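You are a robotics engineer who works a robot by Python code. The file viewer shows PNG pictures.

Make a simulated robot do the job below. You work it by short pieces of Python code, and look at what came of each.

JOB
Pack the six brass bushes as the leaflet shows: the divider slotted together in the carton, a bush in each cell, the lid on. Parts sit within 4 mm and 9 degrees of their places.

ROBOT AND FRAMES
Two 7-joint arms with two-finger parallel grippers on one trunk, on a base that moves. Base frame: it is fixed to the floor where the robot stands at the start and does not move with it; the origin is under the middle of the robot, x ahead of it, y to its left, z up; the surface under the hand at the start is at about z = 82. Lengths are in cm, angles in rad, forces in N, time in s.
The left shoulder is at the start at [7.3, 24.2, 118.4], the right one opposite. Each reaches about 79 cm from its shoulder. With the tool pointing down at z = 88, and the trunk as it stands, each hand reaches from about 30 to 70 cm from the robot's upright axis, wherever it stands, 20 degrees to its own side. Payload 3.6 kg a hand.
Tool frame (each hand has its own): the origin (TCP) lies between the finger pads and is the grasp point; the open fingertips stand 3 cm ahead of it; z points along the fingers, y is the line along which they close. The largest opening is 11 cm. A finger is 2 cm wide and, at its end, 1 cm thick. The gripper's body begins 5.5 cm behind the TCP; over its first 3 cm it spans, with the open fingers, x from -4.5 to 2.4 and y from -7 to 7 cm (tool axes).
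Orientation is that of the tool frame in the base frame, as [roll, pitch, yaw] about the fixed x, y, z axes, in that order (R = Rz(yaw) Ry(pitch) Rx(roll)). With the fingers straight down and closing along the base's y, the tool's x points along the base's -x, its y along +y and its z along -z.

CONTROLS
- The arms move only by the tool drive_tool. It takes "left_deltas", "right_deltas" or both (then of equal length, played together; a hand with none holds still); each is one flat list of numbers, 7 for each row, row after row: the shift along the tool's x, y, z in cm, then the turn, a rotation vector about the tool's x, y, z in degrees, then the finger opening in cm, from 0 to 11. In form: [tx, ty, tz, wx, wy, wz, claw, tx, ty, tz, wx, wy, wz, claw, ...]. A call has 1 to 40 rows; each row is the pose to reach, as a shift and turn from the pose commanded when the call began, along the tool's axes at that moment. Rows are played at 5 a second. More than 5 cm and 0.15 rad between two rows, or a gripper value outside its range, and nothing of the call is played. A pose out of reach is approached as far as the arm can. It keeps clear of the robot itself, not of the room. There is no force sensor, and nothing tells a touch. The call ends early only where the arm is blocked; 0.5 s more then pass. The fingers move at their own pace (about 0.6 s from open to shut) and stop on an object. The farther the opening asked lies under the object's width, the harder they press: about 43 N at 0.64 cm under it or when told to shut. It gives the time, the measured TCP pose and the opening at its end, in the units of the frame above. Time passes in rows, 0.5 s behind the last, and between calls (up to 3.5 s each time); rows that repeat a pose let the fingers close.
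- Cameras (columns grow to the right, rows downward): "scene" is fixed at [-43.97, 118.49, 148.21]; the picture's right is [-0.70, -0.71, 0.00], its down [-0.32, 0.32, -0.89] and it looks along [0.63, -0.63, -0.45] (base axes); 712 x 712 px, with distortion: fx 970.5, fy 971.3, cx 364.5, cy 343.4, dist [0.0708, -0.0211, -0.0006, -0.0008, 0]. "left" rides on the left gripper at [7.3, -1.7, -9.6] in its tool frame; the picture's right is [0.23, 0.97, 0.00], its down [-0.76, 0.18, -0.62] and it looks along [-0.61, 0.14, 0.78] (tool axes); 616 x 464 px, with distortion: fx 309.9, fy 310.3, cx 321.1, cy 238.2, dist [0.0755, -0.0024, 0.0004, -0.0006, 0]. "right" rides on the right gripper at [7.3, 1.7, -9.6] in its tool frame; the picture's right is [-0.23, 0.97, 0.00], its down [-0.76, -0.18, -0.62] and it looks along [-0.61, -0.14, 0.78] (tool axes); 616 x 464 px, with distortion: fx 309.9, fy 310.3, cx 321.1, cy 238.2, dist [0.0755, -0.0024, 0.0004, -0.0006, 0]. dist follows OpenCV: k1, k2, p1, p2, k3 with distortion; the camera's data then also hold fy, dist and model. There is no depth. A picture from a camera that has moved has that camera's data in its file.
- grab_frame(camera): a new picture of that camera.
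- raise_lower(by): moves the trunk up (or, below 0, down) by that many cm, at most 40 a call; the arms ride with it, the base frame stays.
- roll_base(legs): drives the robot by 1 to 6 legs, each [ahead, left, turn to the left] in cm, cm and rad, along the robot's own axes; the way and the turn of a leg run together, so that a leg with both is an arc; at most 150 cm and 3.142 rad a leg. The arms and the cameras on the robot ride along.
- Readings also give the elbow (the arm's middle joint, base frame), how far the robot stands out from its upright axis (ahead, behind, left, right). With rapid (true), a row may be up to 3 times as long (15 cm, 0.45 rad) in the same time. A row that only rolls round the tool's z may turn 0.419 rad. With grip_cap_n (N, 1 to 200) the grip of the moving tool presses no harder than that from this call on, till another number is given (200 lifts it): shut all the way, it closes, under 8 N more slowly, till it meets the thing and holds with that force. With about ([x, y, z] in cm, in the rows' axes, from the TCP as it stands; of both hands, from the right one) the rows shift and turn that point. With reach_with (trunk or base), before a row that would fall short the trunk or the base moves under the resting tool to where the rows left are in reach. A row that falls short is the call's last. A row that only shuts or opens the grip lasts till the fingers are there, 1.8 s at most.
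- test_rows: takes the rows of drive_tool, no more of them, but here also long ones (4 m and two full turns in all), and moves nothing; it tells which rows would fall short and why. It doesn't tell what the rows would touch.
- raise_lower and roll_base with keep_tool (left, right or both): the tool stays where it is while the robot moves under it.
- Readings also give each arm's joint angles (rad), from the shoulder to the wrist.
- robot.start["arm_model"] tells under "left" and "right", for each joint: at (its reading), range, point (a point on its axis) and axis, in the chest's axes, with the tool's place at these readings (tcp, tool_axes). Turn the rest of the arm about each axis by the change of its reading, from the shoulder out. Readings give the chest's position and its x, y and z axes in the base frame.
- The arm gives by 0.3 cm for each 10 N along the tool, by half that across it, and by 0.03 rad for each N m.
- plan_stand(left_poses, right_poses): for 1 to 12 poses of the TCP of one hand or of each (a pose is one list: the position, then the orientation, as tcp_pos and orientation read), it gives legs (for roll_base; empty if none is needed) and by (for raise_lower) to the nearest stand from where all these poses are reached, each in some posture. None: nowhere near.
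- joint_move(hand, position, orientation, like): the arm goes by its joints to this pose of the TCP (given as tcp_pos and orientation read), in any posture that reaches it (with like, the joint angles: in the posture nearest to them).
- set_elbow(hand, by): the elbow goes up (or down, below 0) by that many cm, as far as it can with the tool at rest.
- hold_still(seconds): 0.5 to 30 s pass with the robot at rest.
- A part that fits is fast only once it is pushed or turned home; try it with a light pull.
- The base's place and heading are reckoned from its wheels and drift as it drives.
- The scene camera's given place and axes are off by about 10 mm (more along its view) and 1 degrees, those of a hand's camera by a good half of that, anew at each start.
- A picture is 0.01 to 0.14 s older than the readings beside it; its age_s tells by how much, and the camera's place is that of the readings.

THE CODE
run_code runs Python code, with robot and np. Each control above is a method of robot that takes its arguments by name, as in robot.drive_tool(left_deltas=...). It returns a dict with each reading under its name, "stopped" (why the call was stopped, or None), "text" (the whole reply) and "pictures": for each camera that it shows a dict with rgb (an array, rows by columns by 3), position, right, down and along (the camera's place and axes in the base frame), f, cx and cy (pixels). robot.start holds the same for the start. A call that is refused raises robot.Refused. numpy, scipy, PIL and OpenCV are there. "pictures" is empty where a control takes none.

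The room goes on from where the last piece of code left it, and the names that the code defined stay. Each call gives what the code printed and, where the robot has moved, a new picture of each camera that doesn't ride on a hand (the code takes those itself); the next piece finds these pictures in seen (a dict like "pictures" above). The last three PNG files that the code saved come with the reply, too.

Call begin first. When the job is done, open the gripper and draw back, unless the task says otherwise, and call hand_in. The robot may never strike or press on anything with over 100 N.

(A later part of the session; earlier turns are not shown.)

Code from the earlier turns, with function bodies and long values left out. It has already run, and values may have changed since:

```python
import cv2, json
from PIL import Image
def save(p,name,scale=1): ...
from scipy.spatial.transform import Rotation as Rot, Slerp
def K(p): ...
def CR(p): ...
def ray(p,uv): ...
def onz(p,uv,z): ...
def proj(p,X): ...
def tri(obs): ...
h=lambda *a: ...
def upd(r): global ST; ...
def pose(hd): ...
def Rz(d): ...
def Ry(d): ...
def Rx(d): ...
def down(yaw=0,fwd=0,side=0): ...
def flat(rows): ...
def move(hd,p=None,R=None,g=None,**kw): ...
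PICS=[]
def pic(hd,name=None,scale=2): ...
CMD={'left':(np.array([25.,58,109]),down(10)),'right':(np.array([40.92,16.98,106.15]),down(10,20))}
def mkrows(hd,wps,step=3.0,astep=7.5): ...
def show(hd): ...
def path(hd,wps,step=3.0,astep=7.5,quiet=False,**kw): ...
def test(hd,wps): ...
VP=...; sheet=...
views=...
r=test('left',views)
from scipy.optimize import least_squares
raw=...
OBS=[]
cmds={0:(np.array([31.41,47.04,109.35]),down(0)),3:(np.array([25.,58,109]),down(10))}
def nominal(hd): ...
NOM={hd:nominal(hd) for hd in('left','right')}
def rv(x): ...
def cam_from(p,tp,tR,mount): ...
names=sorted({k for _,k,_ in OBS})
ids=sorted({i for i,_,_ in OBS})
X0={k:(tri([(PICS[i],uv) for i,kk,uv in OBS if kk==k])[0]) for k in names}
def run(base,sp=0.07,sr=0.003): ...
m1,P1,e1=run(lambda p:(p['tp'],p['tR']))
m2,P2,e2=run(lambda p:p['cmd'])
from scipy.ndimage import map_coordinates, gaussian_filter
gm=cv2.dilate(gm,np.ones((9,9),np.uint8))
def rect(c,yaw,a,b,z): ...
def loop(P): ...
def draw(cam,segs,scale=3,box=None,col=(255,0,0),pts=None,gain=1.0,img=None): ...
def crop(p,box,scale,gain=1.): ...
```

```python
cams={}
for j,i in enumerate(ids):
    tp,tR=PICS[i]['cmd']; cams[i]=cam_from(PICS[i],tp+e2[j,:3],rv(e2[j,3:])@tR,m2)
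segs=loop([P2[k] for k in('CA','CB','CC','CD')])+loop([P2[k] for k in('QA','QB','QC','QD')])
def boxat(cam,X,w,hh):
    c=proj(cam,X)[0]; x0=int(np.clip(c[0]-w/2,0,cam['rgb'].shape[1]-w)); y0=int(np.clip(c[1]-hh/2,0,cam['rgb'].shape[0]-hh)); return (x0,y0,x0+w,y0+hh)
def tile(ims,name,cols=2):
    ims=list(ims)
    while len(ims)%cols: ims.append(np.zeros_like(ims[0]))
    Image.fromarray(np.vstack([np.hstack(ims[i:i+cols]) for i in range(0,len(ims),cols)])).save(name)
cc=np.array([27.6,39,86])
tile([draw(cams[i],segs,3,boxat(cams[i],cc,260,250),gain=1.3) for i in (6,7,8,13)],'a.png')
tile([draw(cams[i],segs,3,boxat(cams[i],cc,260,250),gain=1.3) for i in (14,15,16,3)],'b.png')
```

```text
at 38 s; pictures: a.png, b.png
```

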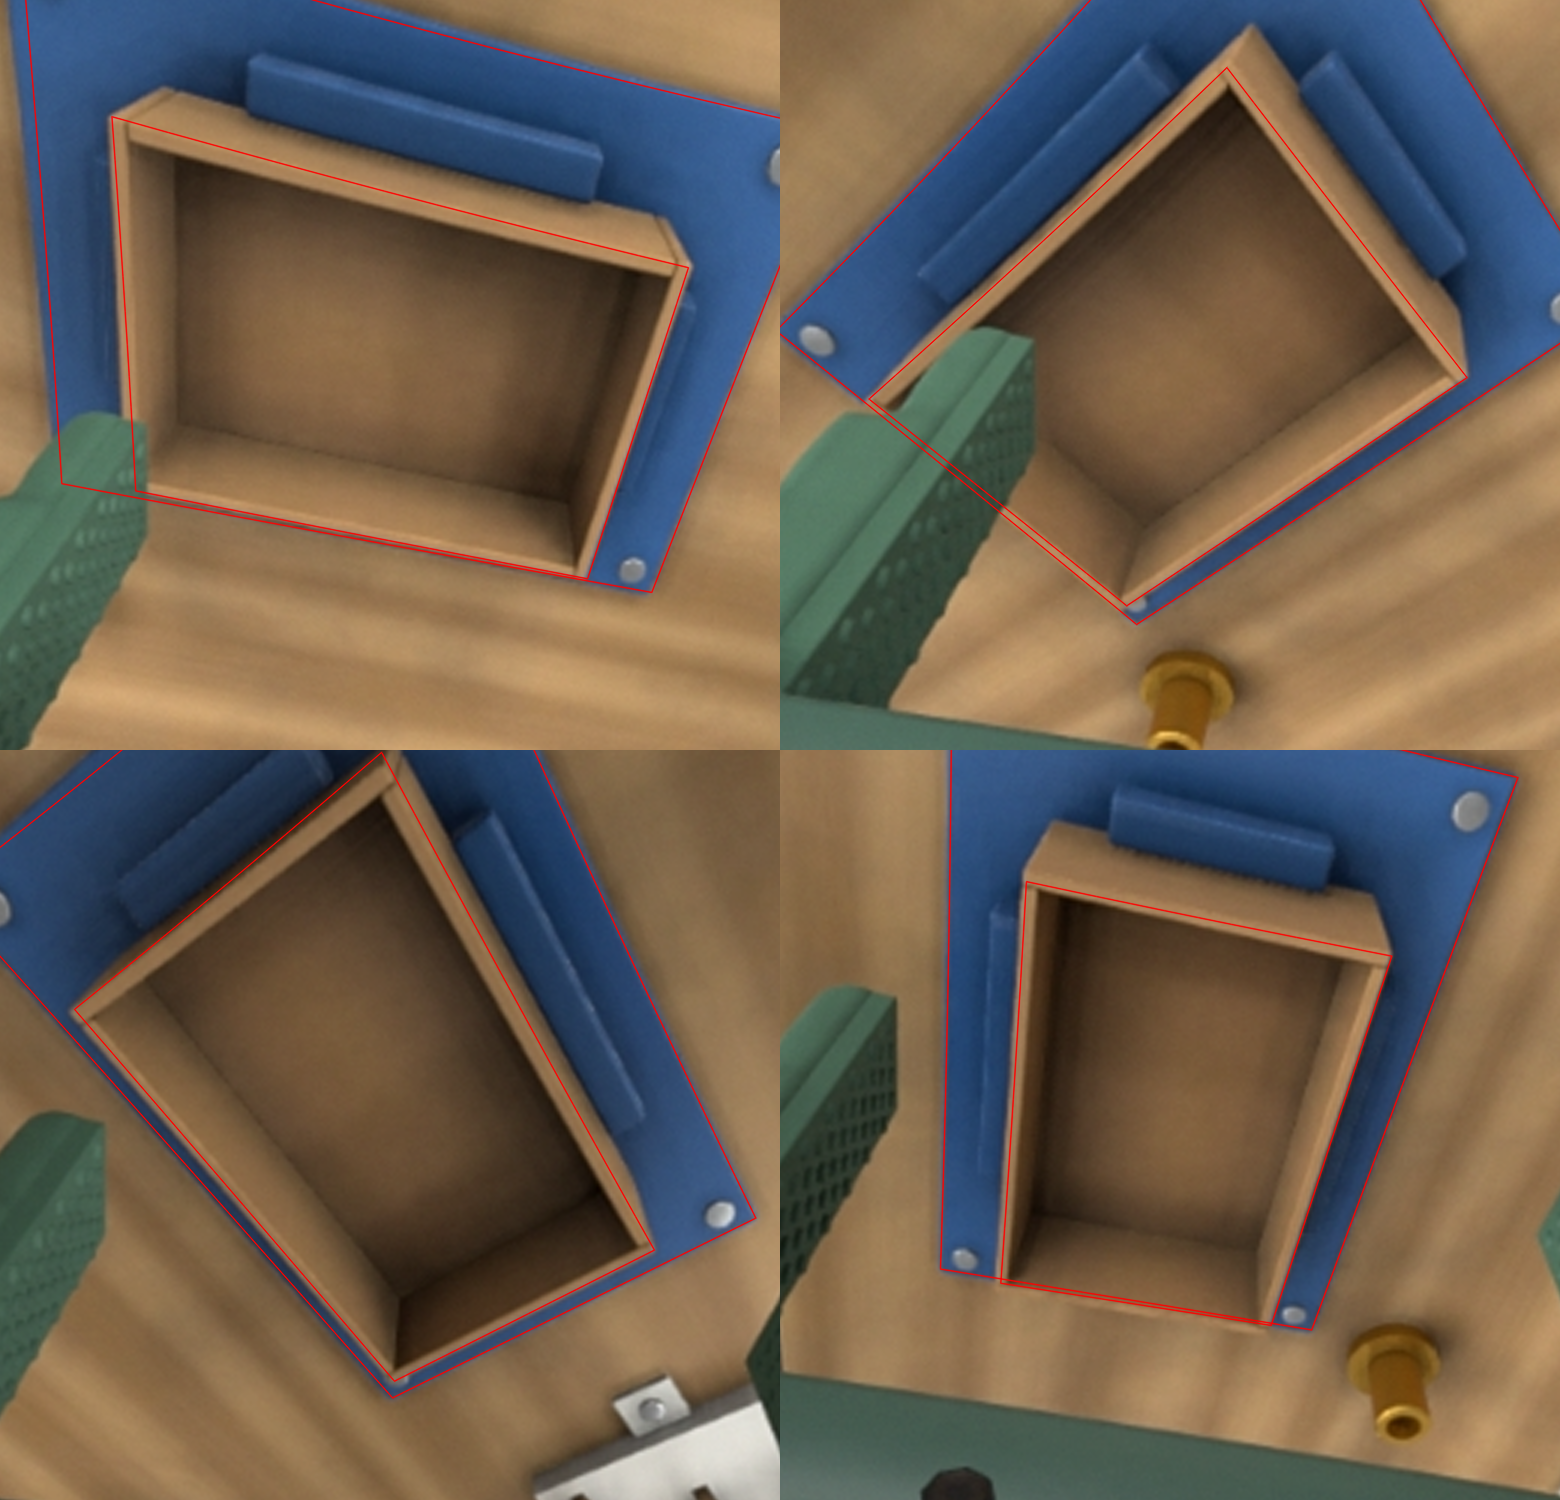

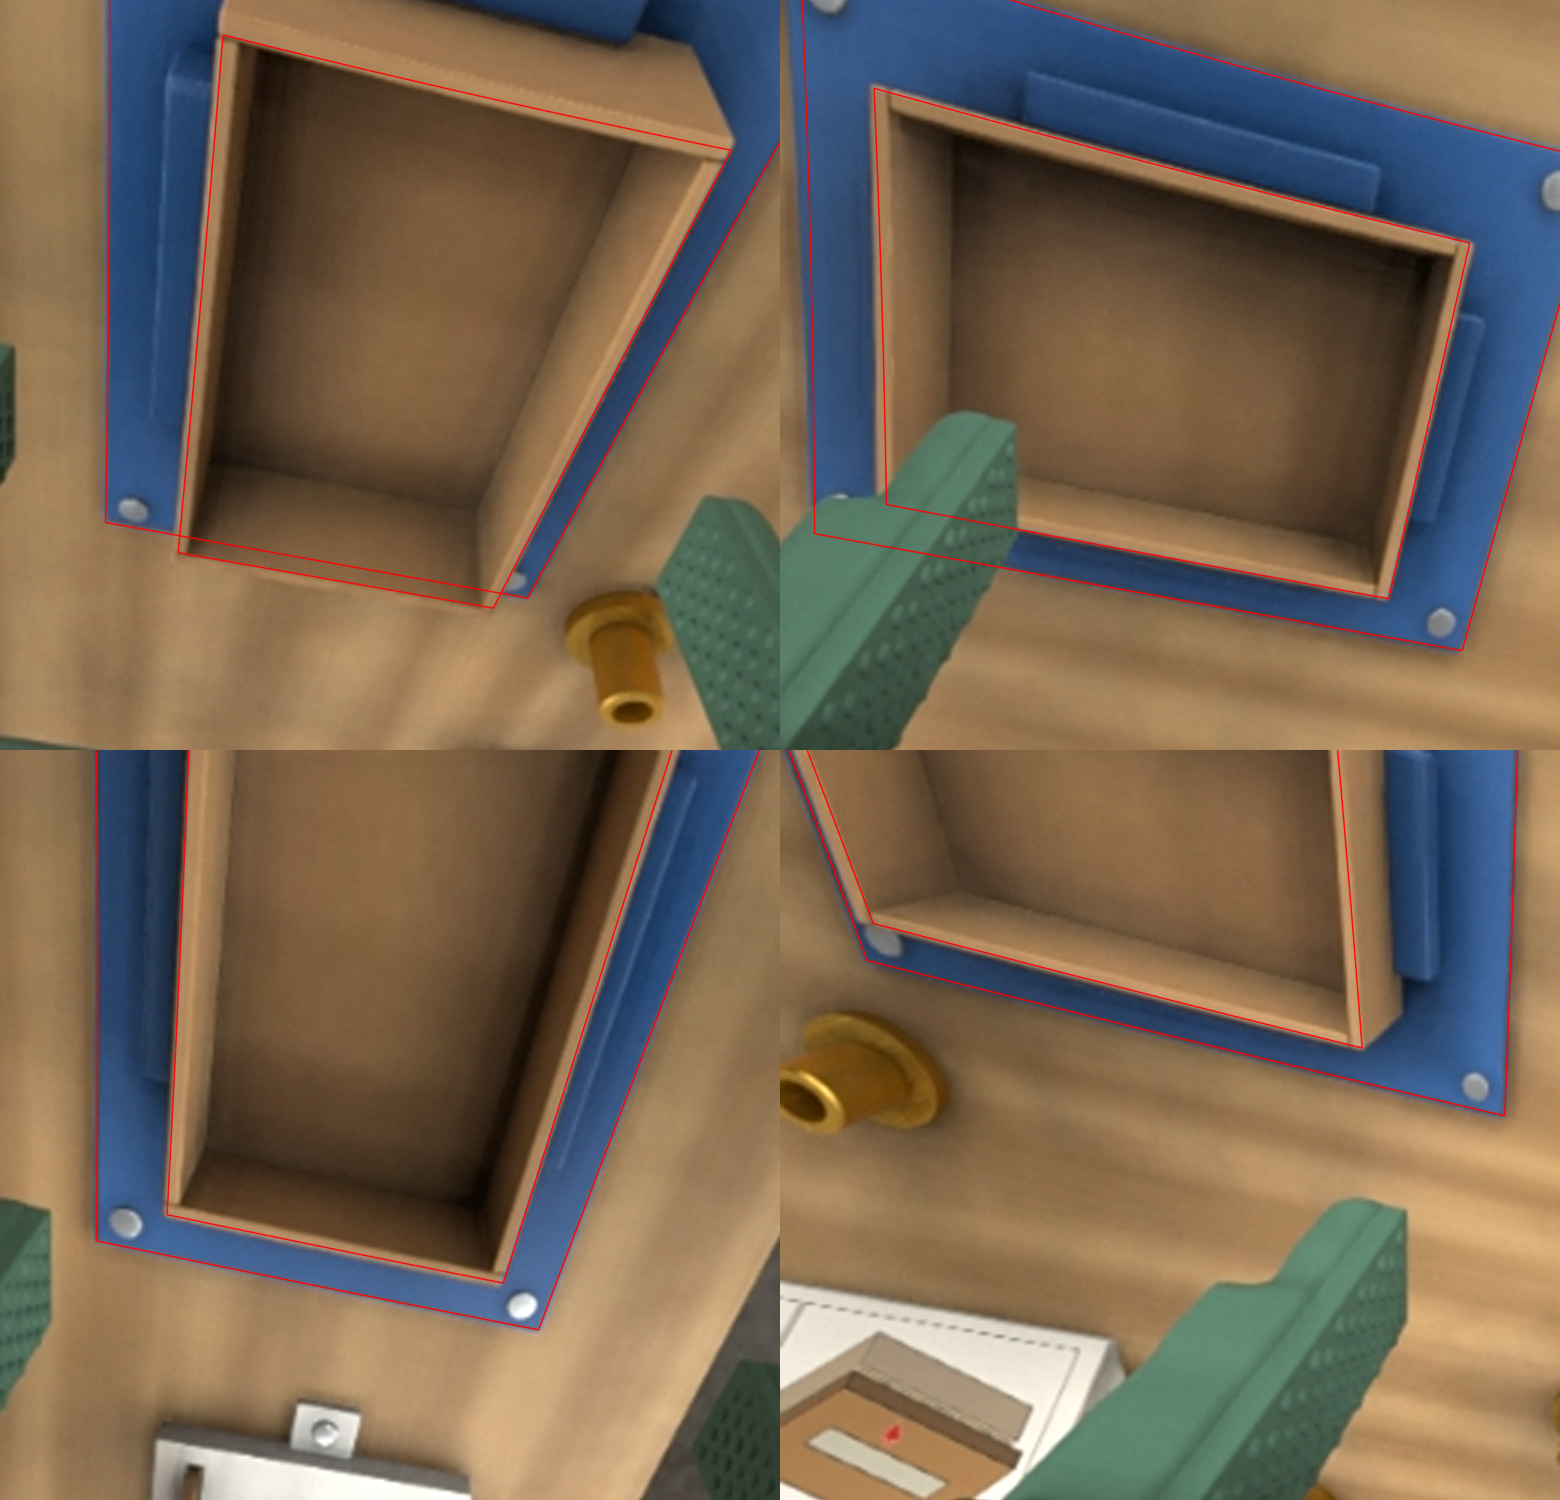

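```python
def edge_find(cam,X,T,rng=3.0,mask=gm,minG=4.0):
    # X points, T tangents -> measured uv, normal, ok
    if '_f' not in cam or cam.get('_fid')!=cam['id']:
        cam['_f']=[gaussian_filter(cam['rgb'][...,c].astype(float),0.6) for c in range(3)]; cam['_fid']=cam['id']
    uv=proj(cam,X); t=proj(cam,X+0.05*T)-uv; t/=np.linalg.norm(t,axis=1)[:,None]; n=np.c_[-t[:,1],t[:,0]]
    H,W=cam['rgb'].shape[:2]
    ok=(uv[:,0]>5)&(uv[:,0]<W-6)&(uv[:,1]>5)&(uv[:,1]<H-6)&(((X-cam['position'])@cam['along'])>2)
    if mask is not None:
        ui=np.clip(uv.round().astype(int),0,[W-1,H-1]); ok&=mask[ui[:,1],ui[:,0]]==0
    s=np.arange(-rng-.5,rng+.51,.25); prof=0
    for dt in(-1,0,1):
        G=uv[:,None,:]+s[None,:,None]*n[:,None,:]+dt*t[:,None,:]
        prof=prof+np.stack([map_coordinates(f,[G[...,1],G[...,0]],order=3,mode='nearest',prefilter=False) for f in cam['_f']],-1)/3
    g=np.linalg.norm(prof[:,4:]-prof[:,:-4],axis=-1); ss=s[2:-2]
    k=g.argmax(1); ok&=(k>0)&(k<len(ss)-1); k=np.clip(k,1,len(ss)-2); r=np.arange(len(k))
    a,b,c=g[r,k-1],g[r,k],g[r,k+1]; ok&=b>minG
    off=ss[k]+.25*np.clip((a-c)/(2*(a-2*b+c)-1e-9),-1,1)
    return uv+off[:,None]*n,n,ok
def hits(o,X,box):
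    c,yaw,a,b,z0,z1=box; R_=Rz(yaw); oc=R_.T@(o-np.array([c[0],c[1],0])); Xc=(X-np.array([c[0],c[1],0]))@R_
    d=Xc-oc; lo=np.array([-a/2,-b/2,z0]); hi=np.array([a/2,b/2,z1])
    with np.errstate(divide='ignore',invalid='ignore'):
        t1=(lo-oc)/d; t2=(hi-oc)/d
    tn=np.minimum(t1,t2).max(1); tf=np.maximum(t1,t2).min(1)
    return (tn<tf)&(tn<0.995)&(tf>0)
par=dict(px=27.62,py=39.3,pyaw=11.,pa=14.9,pb=20.9,pz=82.35, kx=21.95,ky=63.33,kyaw=10.9,ka=11.9,kb=14.85,kz=83.2,
         cx=27.62,cy=38.9,cyaw=11.,ca=9.4,cb=14.1,ct=.35,cz=86.9,tz=82.0)
def rects(q):
    return {'plate':(rect((q['px'],q['py']),q['pyaw'],q['pa'],q['pb'],q['pz']),1),
            'rack':(rect((q['kx'],q['ky']),q['kyaw'],q['ka'],q['kb'],q['kz']),1),
            'rackb':(rect((q['kx'],q['ky']),q['kyaw'],q['ka'],q['kb'],q['tz']),-1),
            'co':(rect((q['cx'],q['cy']),q['cyaw'],q['ca'],q['cb'],q['cz']),1),
            'ci':(rect((q['cx'],q['cy']),q['cyaw'],q['ca']-2*q['ct'],q['cb']-2*q['ct'],q['cz']),-1)}
def collect(cams,q,rng,use=('plate','rack','co','ci')):
    out={}
    occ=[((q['cx'],q['cy']),q['cyaw'],q['ca']+.4,q['cb']+.4,82,q['cz']+.2)]
    kR=Rz(q['kyaw'])[:2,:2]
    socc=[(np.array([q['kx'],q['ky']])+kR@np.array([dx,0]),q['kyaw'],1.2,l,82,85.9) for dx,l in((-4.5,9),(0,9),(4.5,13.6))]
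    for i,cam in cams.items():
        o=cam['position']; Lst=[]
        for nm,(P,sg) in rects(q).items():
            if nm not in use: continue
            c=P.mean(0)
            for j in range(4):
                a,b=P[j],P[(j+1)%4]; nrm=(a+b)/2-c; nrm/=np.linalg.norm(nrm)
                if sg*((o-a)@nrm)>-0.3: continue
                ts=np.linspace(.06,.94,22); X=a+ts[:,None]*(b-a); T=np.tile((b-a)/np.linalg.norm(b-a),(len(ts),1))
                uv,n,ok=edge_find(cam,X,T,rng,minG=8,mask=gm if cam['cam']=='left' else None)
                if nm in('plate','rack'):
                    for bx in occ+socc: ok&=~hits(o,X,bx)
                if nm=='co':
                    # need blue behind
                    Y=o+(X-o)*((q['pz']-o[2])/(X[:,2]-o[2]))[:,None]; Yl=(Y-[q['px'],q['py'],0])@Rz(q['pyaw'])
                    ok&=(np.abs(Yl[:,0])<q['pa']/2-.4)&(np.abs(Yl[:,1])<q['pb']/2-.4)
                if ok.sum()>=4: Lst.append((nm,j,ts[ok],uv[ok],n[ok]))
        out[i]=Lst
    return out
def fit_all(q,mount,E,rng,ids,ptz=None):
    keys=[k for k in q if k!='tz']; scr=['PA','PB','PC','PD','R1','R2']
    def unpack(x):
        m=(NOM['left'][0]+x[:3],NOM['left'][1]@rv(x[3:6])); qq=dict(q); qq.update(zip(keys,x[6:6+len(keys)]))
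        e=x[6+len(keys):].reshape(-1,6)
        cs={}
        for j,i in enumerate(ids):
            tp,tR=PICS[i]['cmd']; cs[i]=cam_from(PICS[i],tp+e[j,:3],rv(e[j,3:])@tR,m)
        return m,qq,e,cs
    x0=np.concatenate([mount[0]-NOM['left'][0],Rot.from_matrix(NOM['left'][1].T@mount[1]).as_rotvec(),[q[k] for k in keys],E.ravel()])
    M=collect(unpack(x0)[3],q,rng)
    def res(x):
        m,qq,e,cs=unpack(x); RR=rects(qq); out=[]
        for i in ids:
            if not M[i]: continue
            X=np.vstack([RR[nm][0][j]+ts[:,None]*(RR[nm][0][(j+1)%4]-RR[nm][0][j]) for nm,j,ts,uv,n in M[i]])
            out.append(((proj(cs[i],X)-np.vstack([a[3] for a in M[i]]))*np.vstack([a[4] for a in M[i]])).sum(1)/0.5)
        res.n=sum(len(a) for a in out)
        ex=[] if ptz is None else [[(qq['pz']-ptz)/0.03]]
        return np.concatenate(out+[(e[:,:3]/.05).ravel(),(e[:,3:]/.002).ravel(),x[:3]/0.5,x[3:6]/0.01]+ex)
    s=least_squares(res,x0,loss='soft_l1',x_scale='jac')
    m,qq,e,cs=unpack(s.x); sd=np.sqrt(np.diag(np.linalg.inv(s.jac.T@s.jac)))
    print('n',res.n,'rms',np.sqrt(np.mean(s.fun[:res.n]**2))*.5,'mount',s.x[:3],np.degrees(s.x[3:6]),'sd',sd[:3],'e',e[:,:3].std(0),np.degrees(e[:,3:].std(0)))
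    print({k:round(float(v),2) for k,v in qq.items()})
    return qq,m,e,cs
q,mt,E=par,m2,e2
for rng in(5,3,2): q,mt,E,cams=fit_all(q,mt,E,rng,ids)
segs=sum([loop(P) for P,_ in rects(q).values()],[])
tile([draw(cams[i],segs,3,boxat(cams[i],cc,260,250),gain=1.3) for i in (6,8,14,15)],'a.png')
```

```text
n 1324 rms 0.8145979945745332 mount [ 0.581 -0.28  -0.725] [-0.404 -0.523 -0.26 ] sd [0.046 0.048 0.207] e [0.124 0.111 0.042] [0.164 0.316 0.119]
{'px': 27.59, 'py': 38.93, 'pyaw': 10.78, 'pa': 14.91, 'pb': 20.89, 'pz': 82.49, 'kx': 21.93, 'ky': 63.31, 'kyaw': 10.76, 'ka': 11.95, 'kb': 14.89, 'kz': 83.25, 'cx': 27.63, 'cy': 38.86, 'cyaw': 10.79, 'ca': 9.41, 'cb': 13.84, 'ct': 0.42, 'cz': 86.66, 'tz': 82.0}
n 1401 rms 0.21852282972010975 mount [ 0.568 -0.35  -0.6  ] [-0.36  -0.359 -0.338] sd [0.047 0.055 0.228] e [0.111 0.125 0.038] [0.192 0.242 0.092]
{'px': 27.62, 'py': 38.89, 'pyaw': 10.91, 'pa': 14.87, 'pb': 20.81, 'pz': 82.44, 'kx': 21.9, 'ky': 63.31, 'kyaw': 10.89, 'ka': 11.96, 'kb': 14.91, 'kz': 83.08, 'cx': 27.66, 'cy': 38.81, 'cyaw': 10.9, 'ca': 9.41, 'cb': 13.85, 'ct': 0.38, 'cz': 86.51, 'tz': 82.0}
n 1376 rms 0.19134388808884012 mount [ 0.582 -0.356 -0.635] [-0.403 -0.363 -0.301] sd [0.048 0.056 0.231] e [0.126 0.12  0.037] [0.169 0.282 0.087]
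{'px': 27.62, 'py': 38.9, 'pyaw': 10.89, 'pa': 14.87, 'pb': 20.82, 'pz': 82.47, 'kx': 21.91, 'ky': 63.31, 'kyaw': 10.86, 'ka': 11.96, 'kb': 14.89, 'kz': 83.17, 'cx': 27.66, 'cy': 38.81, 'cyaw': 10.86, 'ca': 9.42, 'cb': 13.87, 'ct': 0.38, 'cz': 86.53, 'tz': 82.0}
at 38 s; pictures: a.png
```

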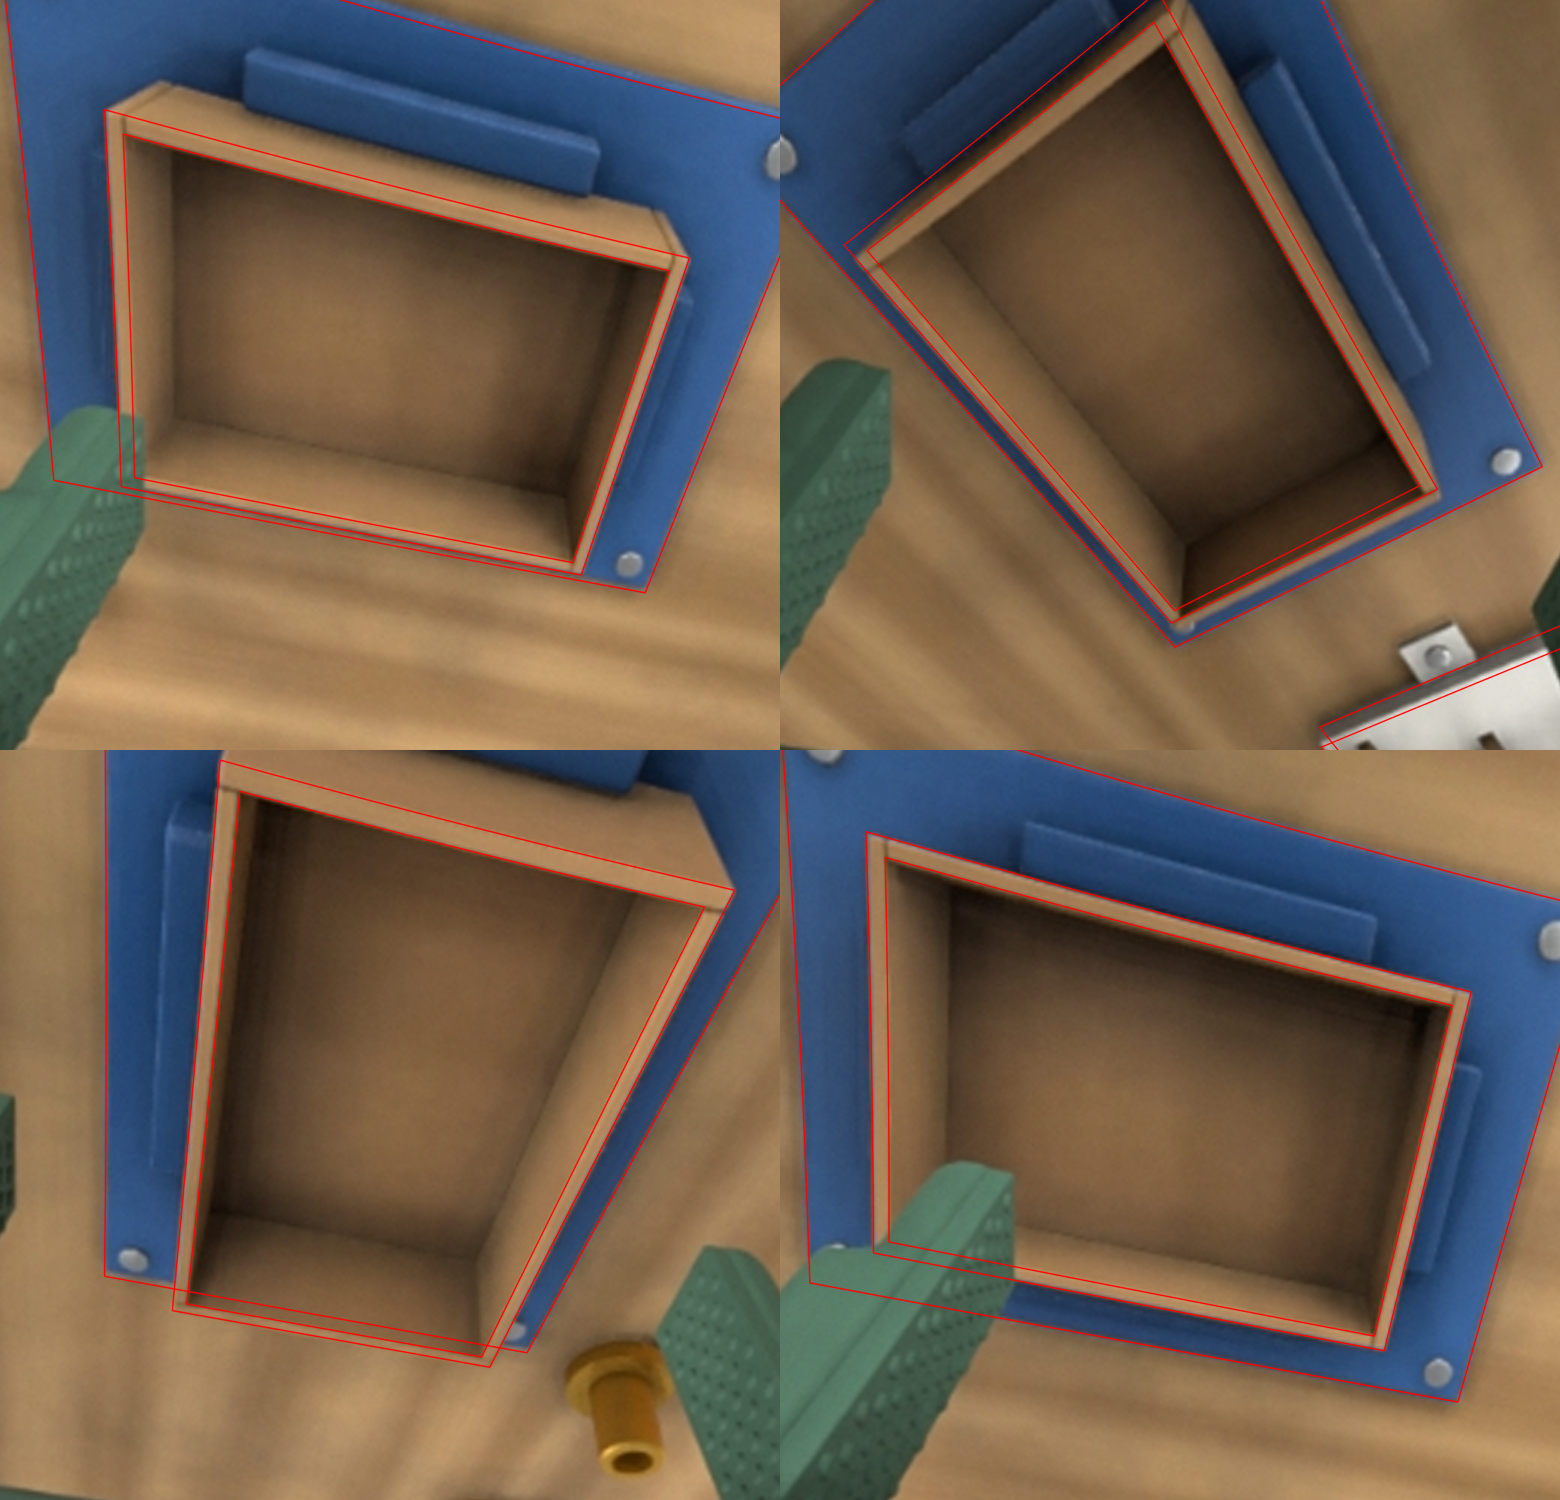

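```python
E=e2.copy(); mt=m2
q['cz']+=0.1;q['pz']-=0.05
for rng in(4,3,2): q,mt,E,cams=fit_all(q,mt,E,rng,ids)
print(np.c_[ids,E[:,:3],np.degrees(E[:,3:])].round(2))
segs=sum([loop(P) for P,_ in rects(q).values()],[])
tile([draw(cams[i],segs,3,boxat(cams[i],cc,260,250),gain=1.3) for i in (7,8,13,16)],'a.png')
kc=np.array([21.9,63.3,84])
tile([draw(cams[i],segs,3,boxat(cams[i],kc,260,250),gain=1.) for i in (9,10,11,17)],'b.png')
```

```text
n 1394 rms 0.8117846644206482 mount [ 0.619 -0.273 -0.854] [-0.474 -0.463 -0.391] sd [0.046 0.049 0.213] e [0.082 0.092 0.056] [0.3   0.159 0.101]
{'px': 27.61, 'py': 39.01, 'pyaw': 10.92, 'pa': 14.88, 'pb': 20.8, 'pz': 82.67, 'kx': 21.92, 'ky': 63.32, 'kyaw': 10.88, 'ka': 11.93, 'kb': 14.91, 'kz': 83.39, 'cx': 27.63, 'cy': 38.95, 'cyaw': 10.91, 'ca': 9.31, 'cb': 13.7, 'ct': 0.34, 'cz': 86.99, 'tz': 82.0}
n 1384 rms 0.3798093052748006 mount [ 0.605 -0.288 -0.728] [-0.445 -0.415 -0.357] sd [0.047 0.045 0.212] e [0.054 0.135 0.062] [0.497 0.118 0.116]
{'px': 27.61, 'py': 39.02, 'pyaw': 10.87, 'pa': 14.88, 'pb': 20.8, 'pz': 82.54, 'kx': 21.92, 'ky': 63.33, 'kyaw': 10.87, 'ka': 11.93, 'kb': 14.91, 'kz': 83.25, 'cx': 27.62, 'cy': 38.97, 'cyaw': 10.86, 'ca': 9.34, 'cb': 13.72, 'ct': 0.38, 'cz': 86.83, 'tz': 82.0}
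n 1393 rms 0.29144294858110137 mount [ 0.595 -0.285 -0.713] [-0.422 -0.439 -0.309] sd [0.047 0.045 0.206] e [0.045 0.144 0.076] [0.507 0.167 0.136]
{'px': 27.6, 'py': 39.01, 'pyaw': 10.81, 'pa': 14.91, 'pb': 20.83, 'pz': 82.48, 'kx': 21.93, 'ky': 63.33, 'kyaw': 10.81, 'ka': 11.94, 'kb': 14.93, 'kz': 83.21, 'cx': 27.6, 'cy': 38.97, 'cyaw': 10.82, 'ca': 9.34, 'cb': 13.72, 'ct': 0.38, 'cz': 86.82, 'tz': 82.0}
[[ 0.    0.07 -0.06 -0.07  0.    0.02  0.07]
 [ 3.    0.02  0.   -0.03 -0.03 -0.04  0.03]
 [ 6.   -0.03 -0.   -0.08  0.2   0.13  0.03]
 [ 7.   -0.05 -0.   -0.    0.   -0.26  0.02]
 [ 8.   -0.02 -0.41  0.25  1.9   0.47  0.38]
 [ 9.    0.01 -0.04 -0.02 -0.08 -0.02  0.01]
 [10.    0.   -0.    0.04 -0.02 -0.03 -0.04]
 [11.   -0.02 -0.02  0.04 -0.12  0.01 -0.17]
 [12.    0.    0.    0.03  0.03  0.01 -0.23]
 [13.    0.14  0.03 -0.    0.13  0.13 -0.07]
 [14.    0.03  0.08 -0.01 -0.01  0.05 -0.03]
 [15.    0.   -0.1  -0.08 -0.04 -0.27  0.12]
 [16.   -0.02  0.34 -0.   -0.57 -0.11  0.06]
 [17.   -0.04  0.04  0.03  0.09  0.03 -0.13]
 [18.   -0.    0.07  0.03  0.05 -0.02  0.07]]
at 38 s; pictures: a.png, b.png
```

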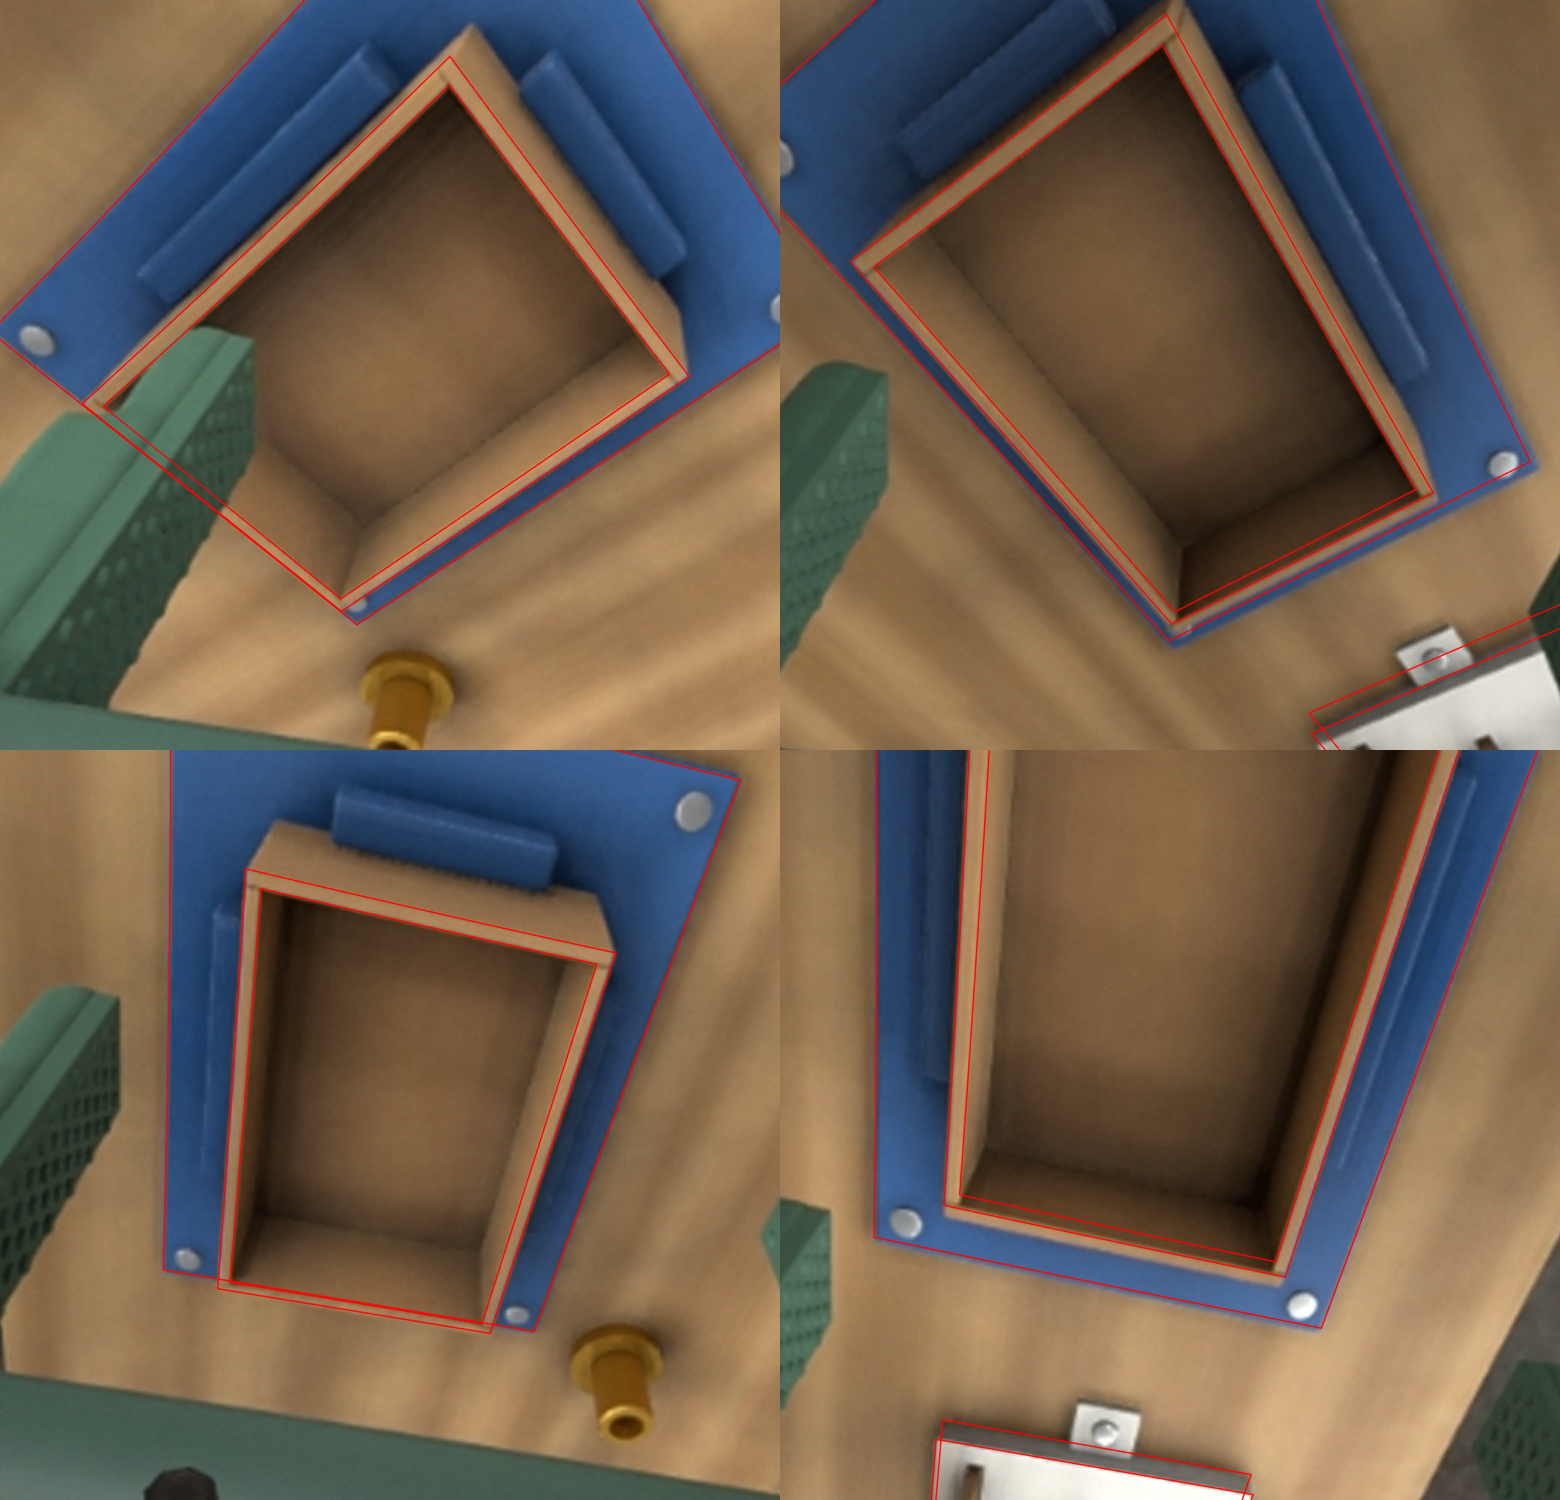

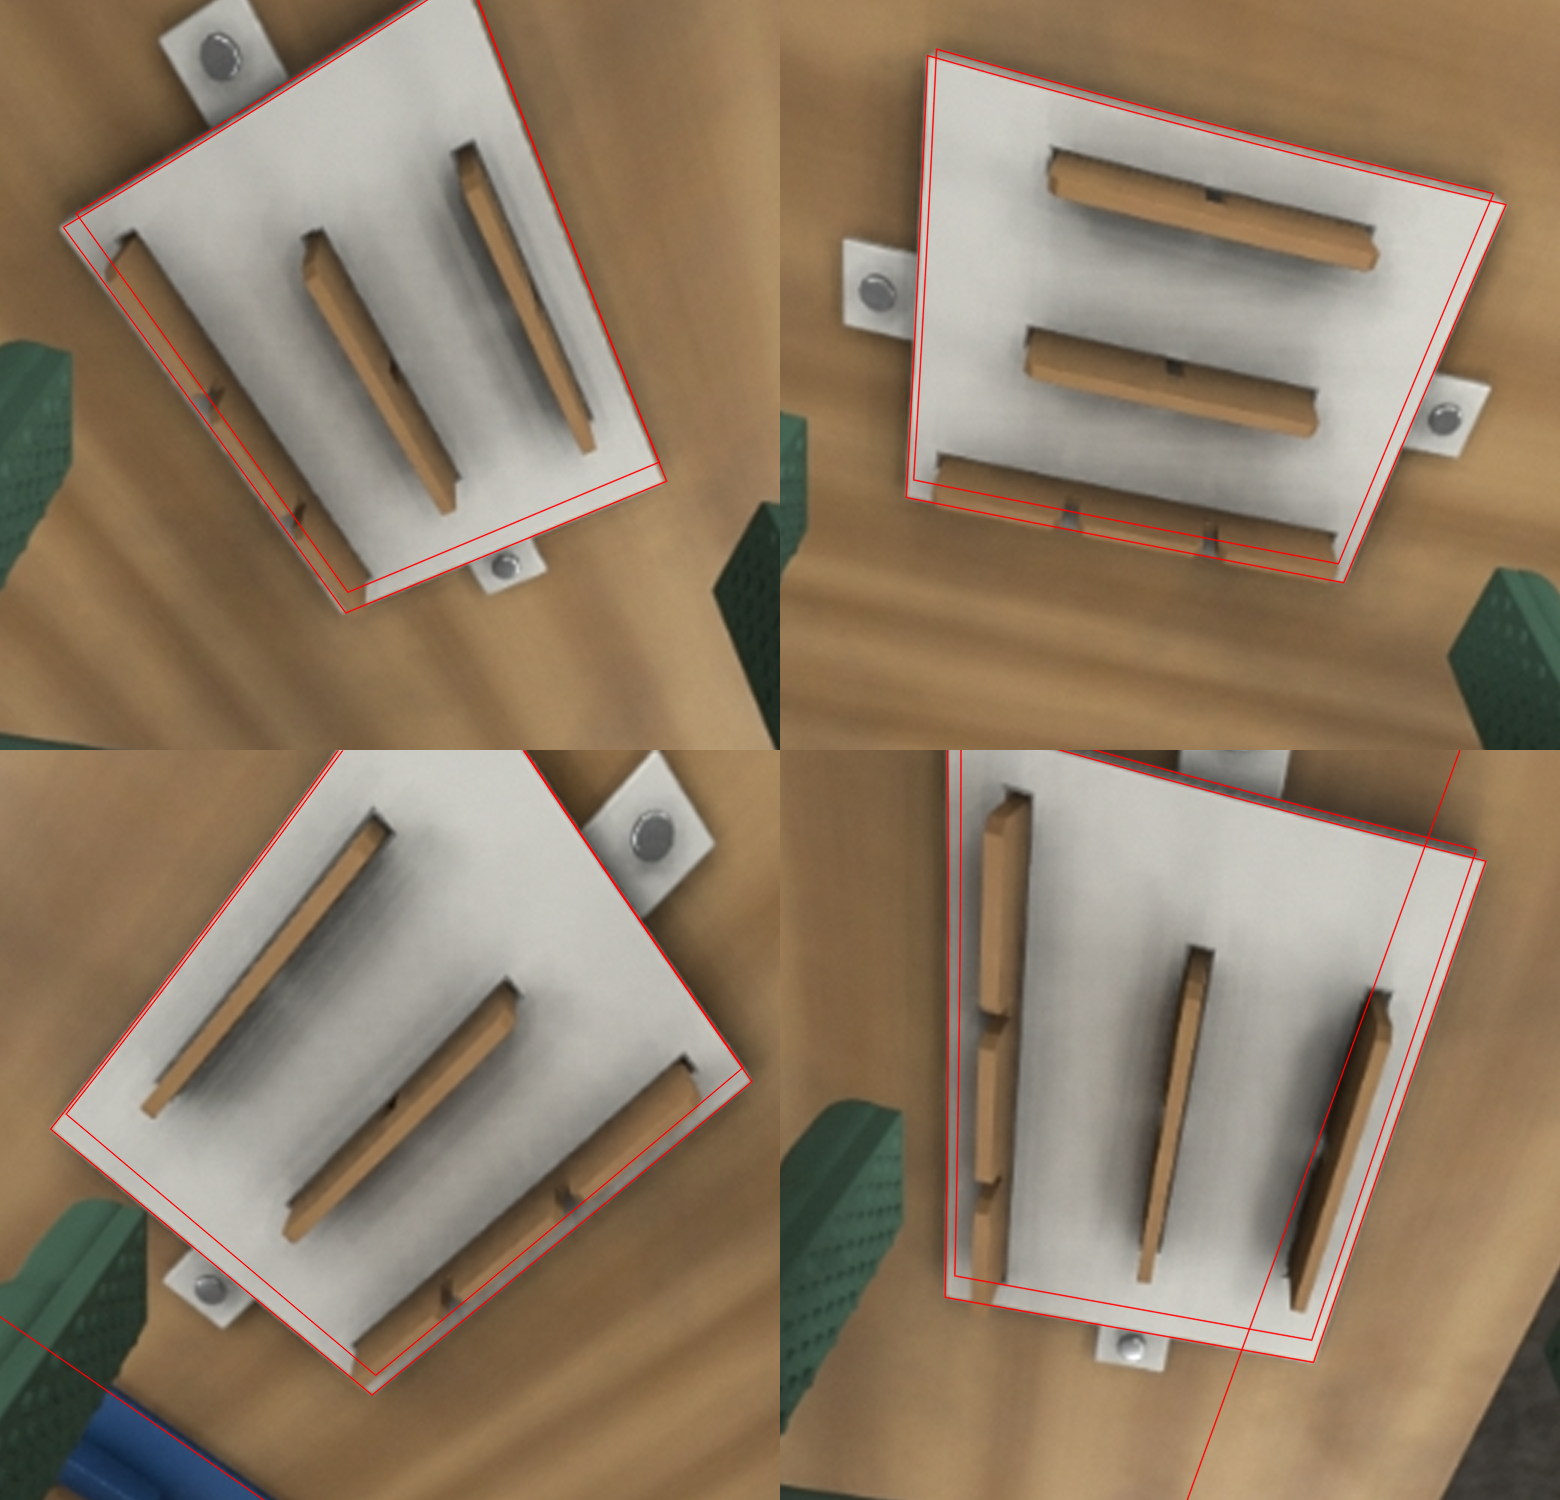

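```python
def edge_find(cam,X,T,rng=3.0,mask=gm,minG=4.0,w=None,outw=None):
    if cam.get('_fid')!=cam['id']:
        f=[gaussian_filter(cam['rgb'][...,c].astype(float),0.6) for c in range(3)]
        cam['_f']=f; cam['_fid']=cam['id']
    uv=proj(cam,X); t=proj(cam,X+0.05*T)-uv; t/=np.linalg.norm(t,axis=1)[:,None]; n=np.c_[-t[:,1],t[:,0]]
    if outw is not None:
        n*=np.sign(((proj(cam,X+0.05*outw)-uv)*n).sum(1))[:,None]
    H,W=cam['rgb'].shape[:2]
    ok=(uv[:,0]>5)&(uv[:,0]<W-6)&(uv[:,1]>5)&(uv[:,1]<H-6)&(((X-cam['position'])@cam['along'])>2)
    if mask is not None:
        ui=np.clip(uv.round().astype(int),0,[W-1,H-1]); ok&=mask[ui[:,1],ui[:,0]]==0
    s=np.arange(-rng-.5,rng+.51,.25); prof=0
    for dt in(-1,0,1):
        G=uv[:,None,:]+s[None,:,None]*n[:,None,:]+dt*t[:,None,:]
        prof=prof+np.stack([map_coordinates(f,[G[...,1],G[...,0]],order=3,mode='nearest',prefilter=False) for f in cam['_f']],-1)/3
    if w=='blue' or w=='-blue':
        ch=(prof[...,2]-prof[...,0])*(1 if w=='blue' else -1); g=ch[:,4:]-ch[:,:-4]
    elif w is not None:
        g=(prof[:,4:]-prof[:,:-4])@np.array(w,float)
    else: g=np.linalg.norm(prof[:,4:]-prof[:,:-4],axis=-1)
    ss=s[2:-2]
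    k=g.argmax(1); ok&=(k>0)&(k<len(ss)-1); k=np.clip(k,1,len(ss)-2); r=np.arange(len(k))
    a,b,c=g[r,k-1],g[r,k],g[r,k+1]; ok&=b>minG
    off=ss[k]+.25*np.clip((a-c)/(2*(a-2*b+c)-1e-9),-1,1)
    return uv+off[:,None]*n,n,ok
WW={'plate':'-blue','co':'blue','ci':(.6,.6,.4),'rack':'-blue'}
def collect(cams,q,rng,use=('plate','rack','co','ci')):
    out={}
    occ=[((q['cx'],q['cy']),q['cyaw'],q['ca']+.4,q['cb']+.4,82,q['cz']+.2)]
    kR=Rz(q['kyaw'])[:2,:2]
    socc=[(np.array([q['kx'],q['ky']])+kR@np.array([dx,0]),q['kyaw'],1.2,l,82,86.2) for dx,l in((-4.5,9),(0,9),(4.5,13.6))]
    for i,cam in cams.items():
        o=cam['position']; Lst=[]
        for nm,(P,sg) in rects(q).items():
            if nm not in use: continue
            c=P.mean(0)
            for j in range(4):
                a,b=P[j],P[(j+1)%4]; nrm=(a+b)/2-c; nrm/=np.linalg.norm(nrm)
                if sg*((o-a)@nrm)>-0.3: continue
                ts=np.linspace(.06,.94,22); X=a+ts[:,None]*(b-a); T=np.tile((b-a)/np.linalg.norm(b-a),(len(ts),1))
                uv,n,ok=edge_find(cam,X,T,rng,minG=8,mask=gm if cam['cam']=='left' else None,w=WW[nm],outw=nrm)
                if nm in('plate','rack'):
                    for bx in occ+socc: ok&=~hits(o,X,bx)
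                if nm=='co':
                    Y=o+(X-o)*((q['pz']-o[2])/(X[:,2]-o[2]))[:,None]; Yl=(Y-[q['px'],q['py'],0])@Rz(q['pyaw'])
                    ok&=(np.abs(Yl[:,0])<q['pa']/2-.4)&(np.abs(Yl[:,1])<q['pb']/2-.4)
                if ok.sum()>=4: Lst.append((nm,j,ts[ok],uv[ok],n[ok]))
        out[i]=Lst
    return out
E=e2*0; q['cb']=13.8
for rng in(5,3,2): q,mt,E,cams=fit_all(q,mt,E,rng,ids)
print(np.c_[ids,E[:,:3],np.degrees(E[:,3:])].round(2))
segs=sum([loop(P) for P,_ in rects(q).values()],[])
tile([draw(cams[i],segs,3,boxat(cams[i],cc,260,250),gain=1.3) for i in (14,8,13,16)],'a.png')
```

```text
n 1258 rms 0.08282072765803504 mount [ 0.64  -0.157 -0.923] [-0.428 -0.705 -0.312] sd [0.042 0.037 0.17 ] e [0.025 0.036 0.022] [0.084 0.063 0.068]
{'px': 27.58, 'py': 38.97, 'pyaw': 10.67, 'pa': 14.98, 'pb': 20.98, 'pz': 82.57, 'kx': 20.21, 'ky': 63.01, 'kyaw': 10.69, 'ka': 8.47, 'kb': 15.06, 'kz': 83.31, 'cx': 27.57, 'cy': 38.98, 'cyaw': 10.7, 'ca': 9.33, 'cb': 13.78, 'ct': 0.41, 'cz': 87.09, 'tz': 82.0}
code16:12: RuntimeWarning: invalid value encountered in cast
  ui=np.clip(uv.round().astype(int),0,[W-1,H-1]); ok&=mask[ui[:,1],ui[:,0]]==0
n 1163 rms 0.08095561881475637 mount [ 0.638 -0.161 -0.914] [-0.426 -0.71  -0.301] sd [0.042 0.038 0.174] e [0.027 0.037 0.022] [0.087 0.064 0.053]
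{'px': 27.57, 'py': 38.96, 'pyaw': 10.64, 'pa': 14.97, 'pb': 20.97, 'pz': 82.58, 'kx': 23.48, 'ky': 63.63, 'kyaw': 10.69, 'ka': 15.11, 'kb': 15.06, 'kz': 83.29, 'cx': 27.57, 'cy': 38.98, 'cyaw': 10.67, 'ca': 9.33, 'cb': 13.78, 'ct': 0.4, 'cz': 87.09, 'tz': 82.0}
n 1241 rms 0.08524356191976155 mount [ 0.639 -0.159 -0.932] [-0.428 -0.699 -0.31 ] sd [0.041 0.037 0.171] e [0.026 0.035 0.022] [0.09  0.061 0.072]
{'px': 27.57, 'py': 38.97, 'pyaw': 10.67, 'pa': 14.97, 'pb': 20.97, 'pz': 82.6, 'kx': 26.27, 'ky': 64.16, 'kyaw': 10.69, 'ka': 20.82, 'kb': 15.06, 'kz': 83.32, 'cx': 27.57, 'cy': 38.98, 'cyaw': 10.69, 'ca': 9.33, 'cb': 13.78, 'ct': 0.4, 'cz': 87.1, 'tz': 82.0}
[[ 0.    0.02 -0.03 -0.01 -0.03 -0.06  0.03]
 [ 3.    0.05  0.01 -0.05 -0.01 -0.02  0.  ]
 [ 6.   -0.04  0.05  0.01  0.04  0.07  0.03]
 [ 7.    0.01 -0.01  0.01 -0.02 -0.03 -0.  ]
 [ 8.   -0.02  0.03 -0.    0.27  0.17  0.14]
 [ 9.    0.01 -0.05 -0.03 -0.1  -0.   -0.02]
 [10.    0.   -0.    0.02 -0.02 -0.02 -0.03]
 [11.   -0.02 -0.01  0.02 -0.06  0.02 -0.1 ]
 [12.   -0.01  0.02 -0.01  0.02  0.01 -0.11]
 [13.    0.06  0.01 -0.01  0.12 -0.06 -0.04]
 [14.   -0.02  0.01  0.   -0.02  0.01  0.01]
 [15.    0.01 -0.08 -0.02 -0.12 -0.02  0.11]
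 [16.    0.   -0.04 -0.01  0.   -0.12  0.05]
 [17.   -0.01  0.04  0.03  0.04  0.01 -0.09]
 [18.   -0.02  0.03  0.04  0.06 -0.    0.1 ]]
at 38 s; pictures: a.png
```

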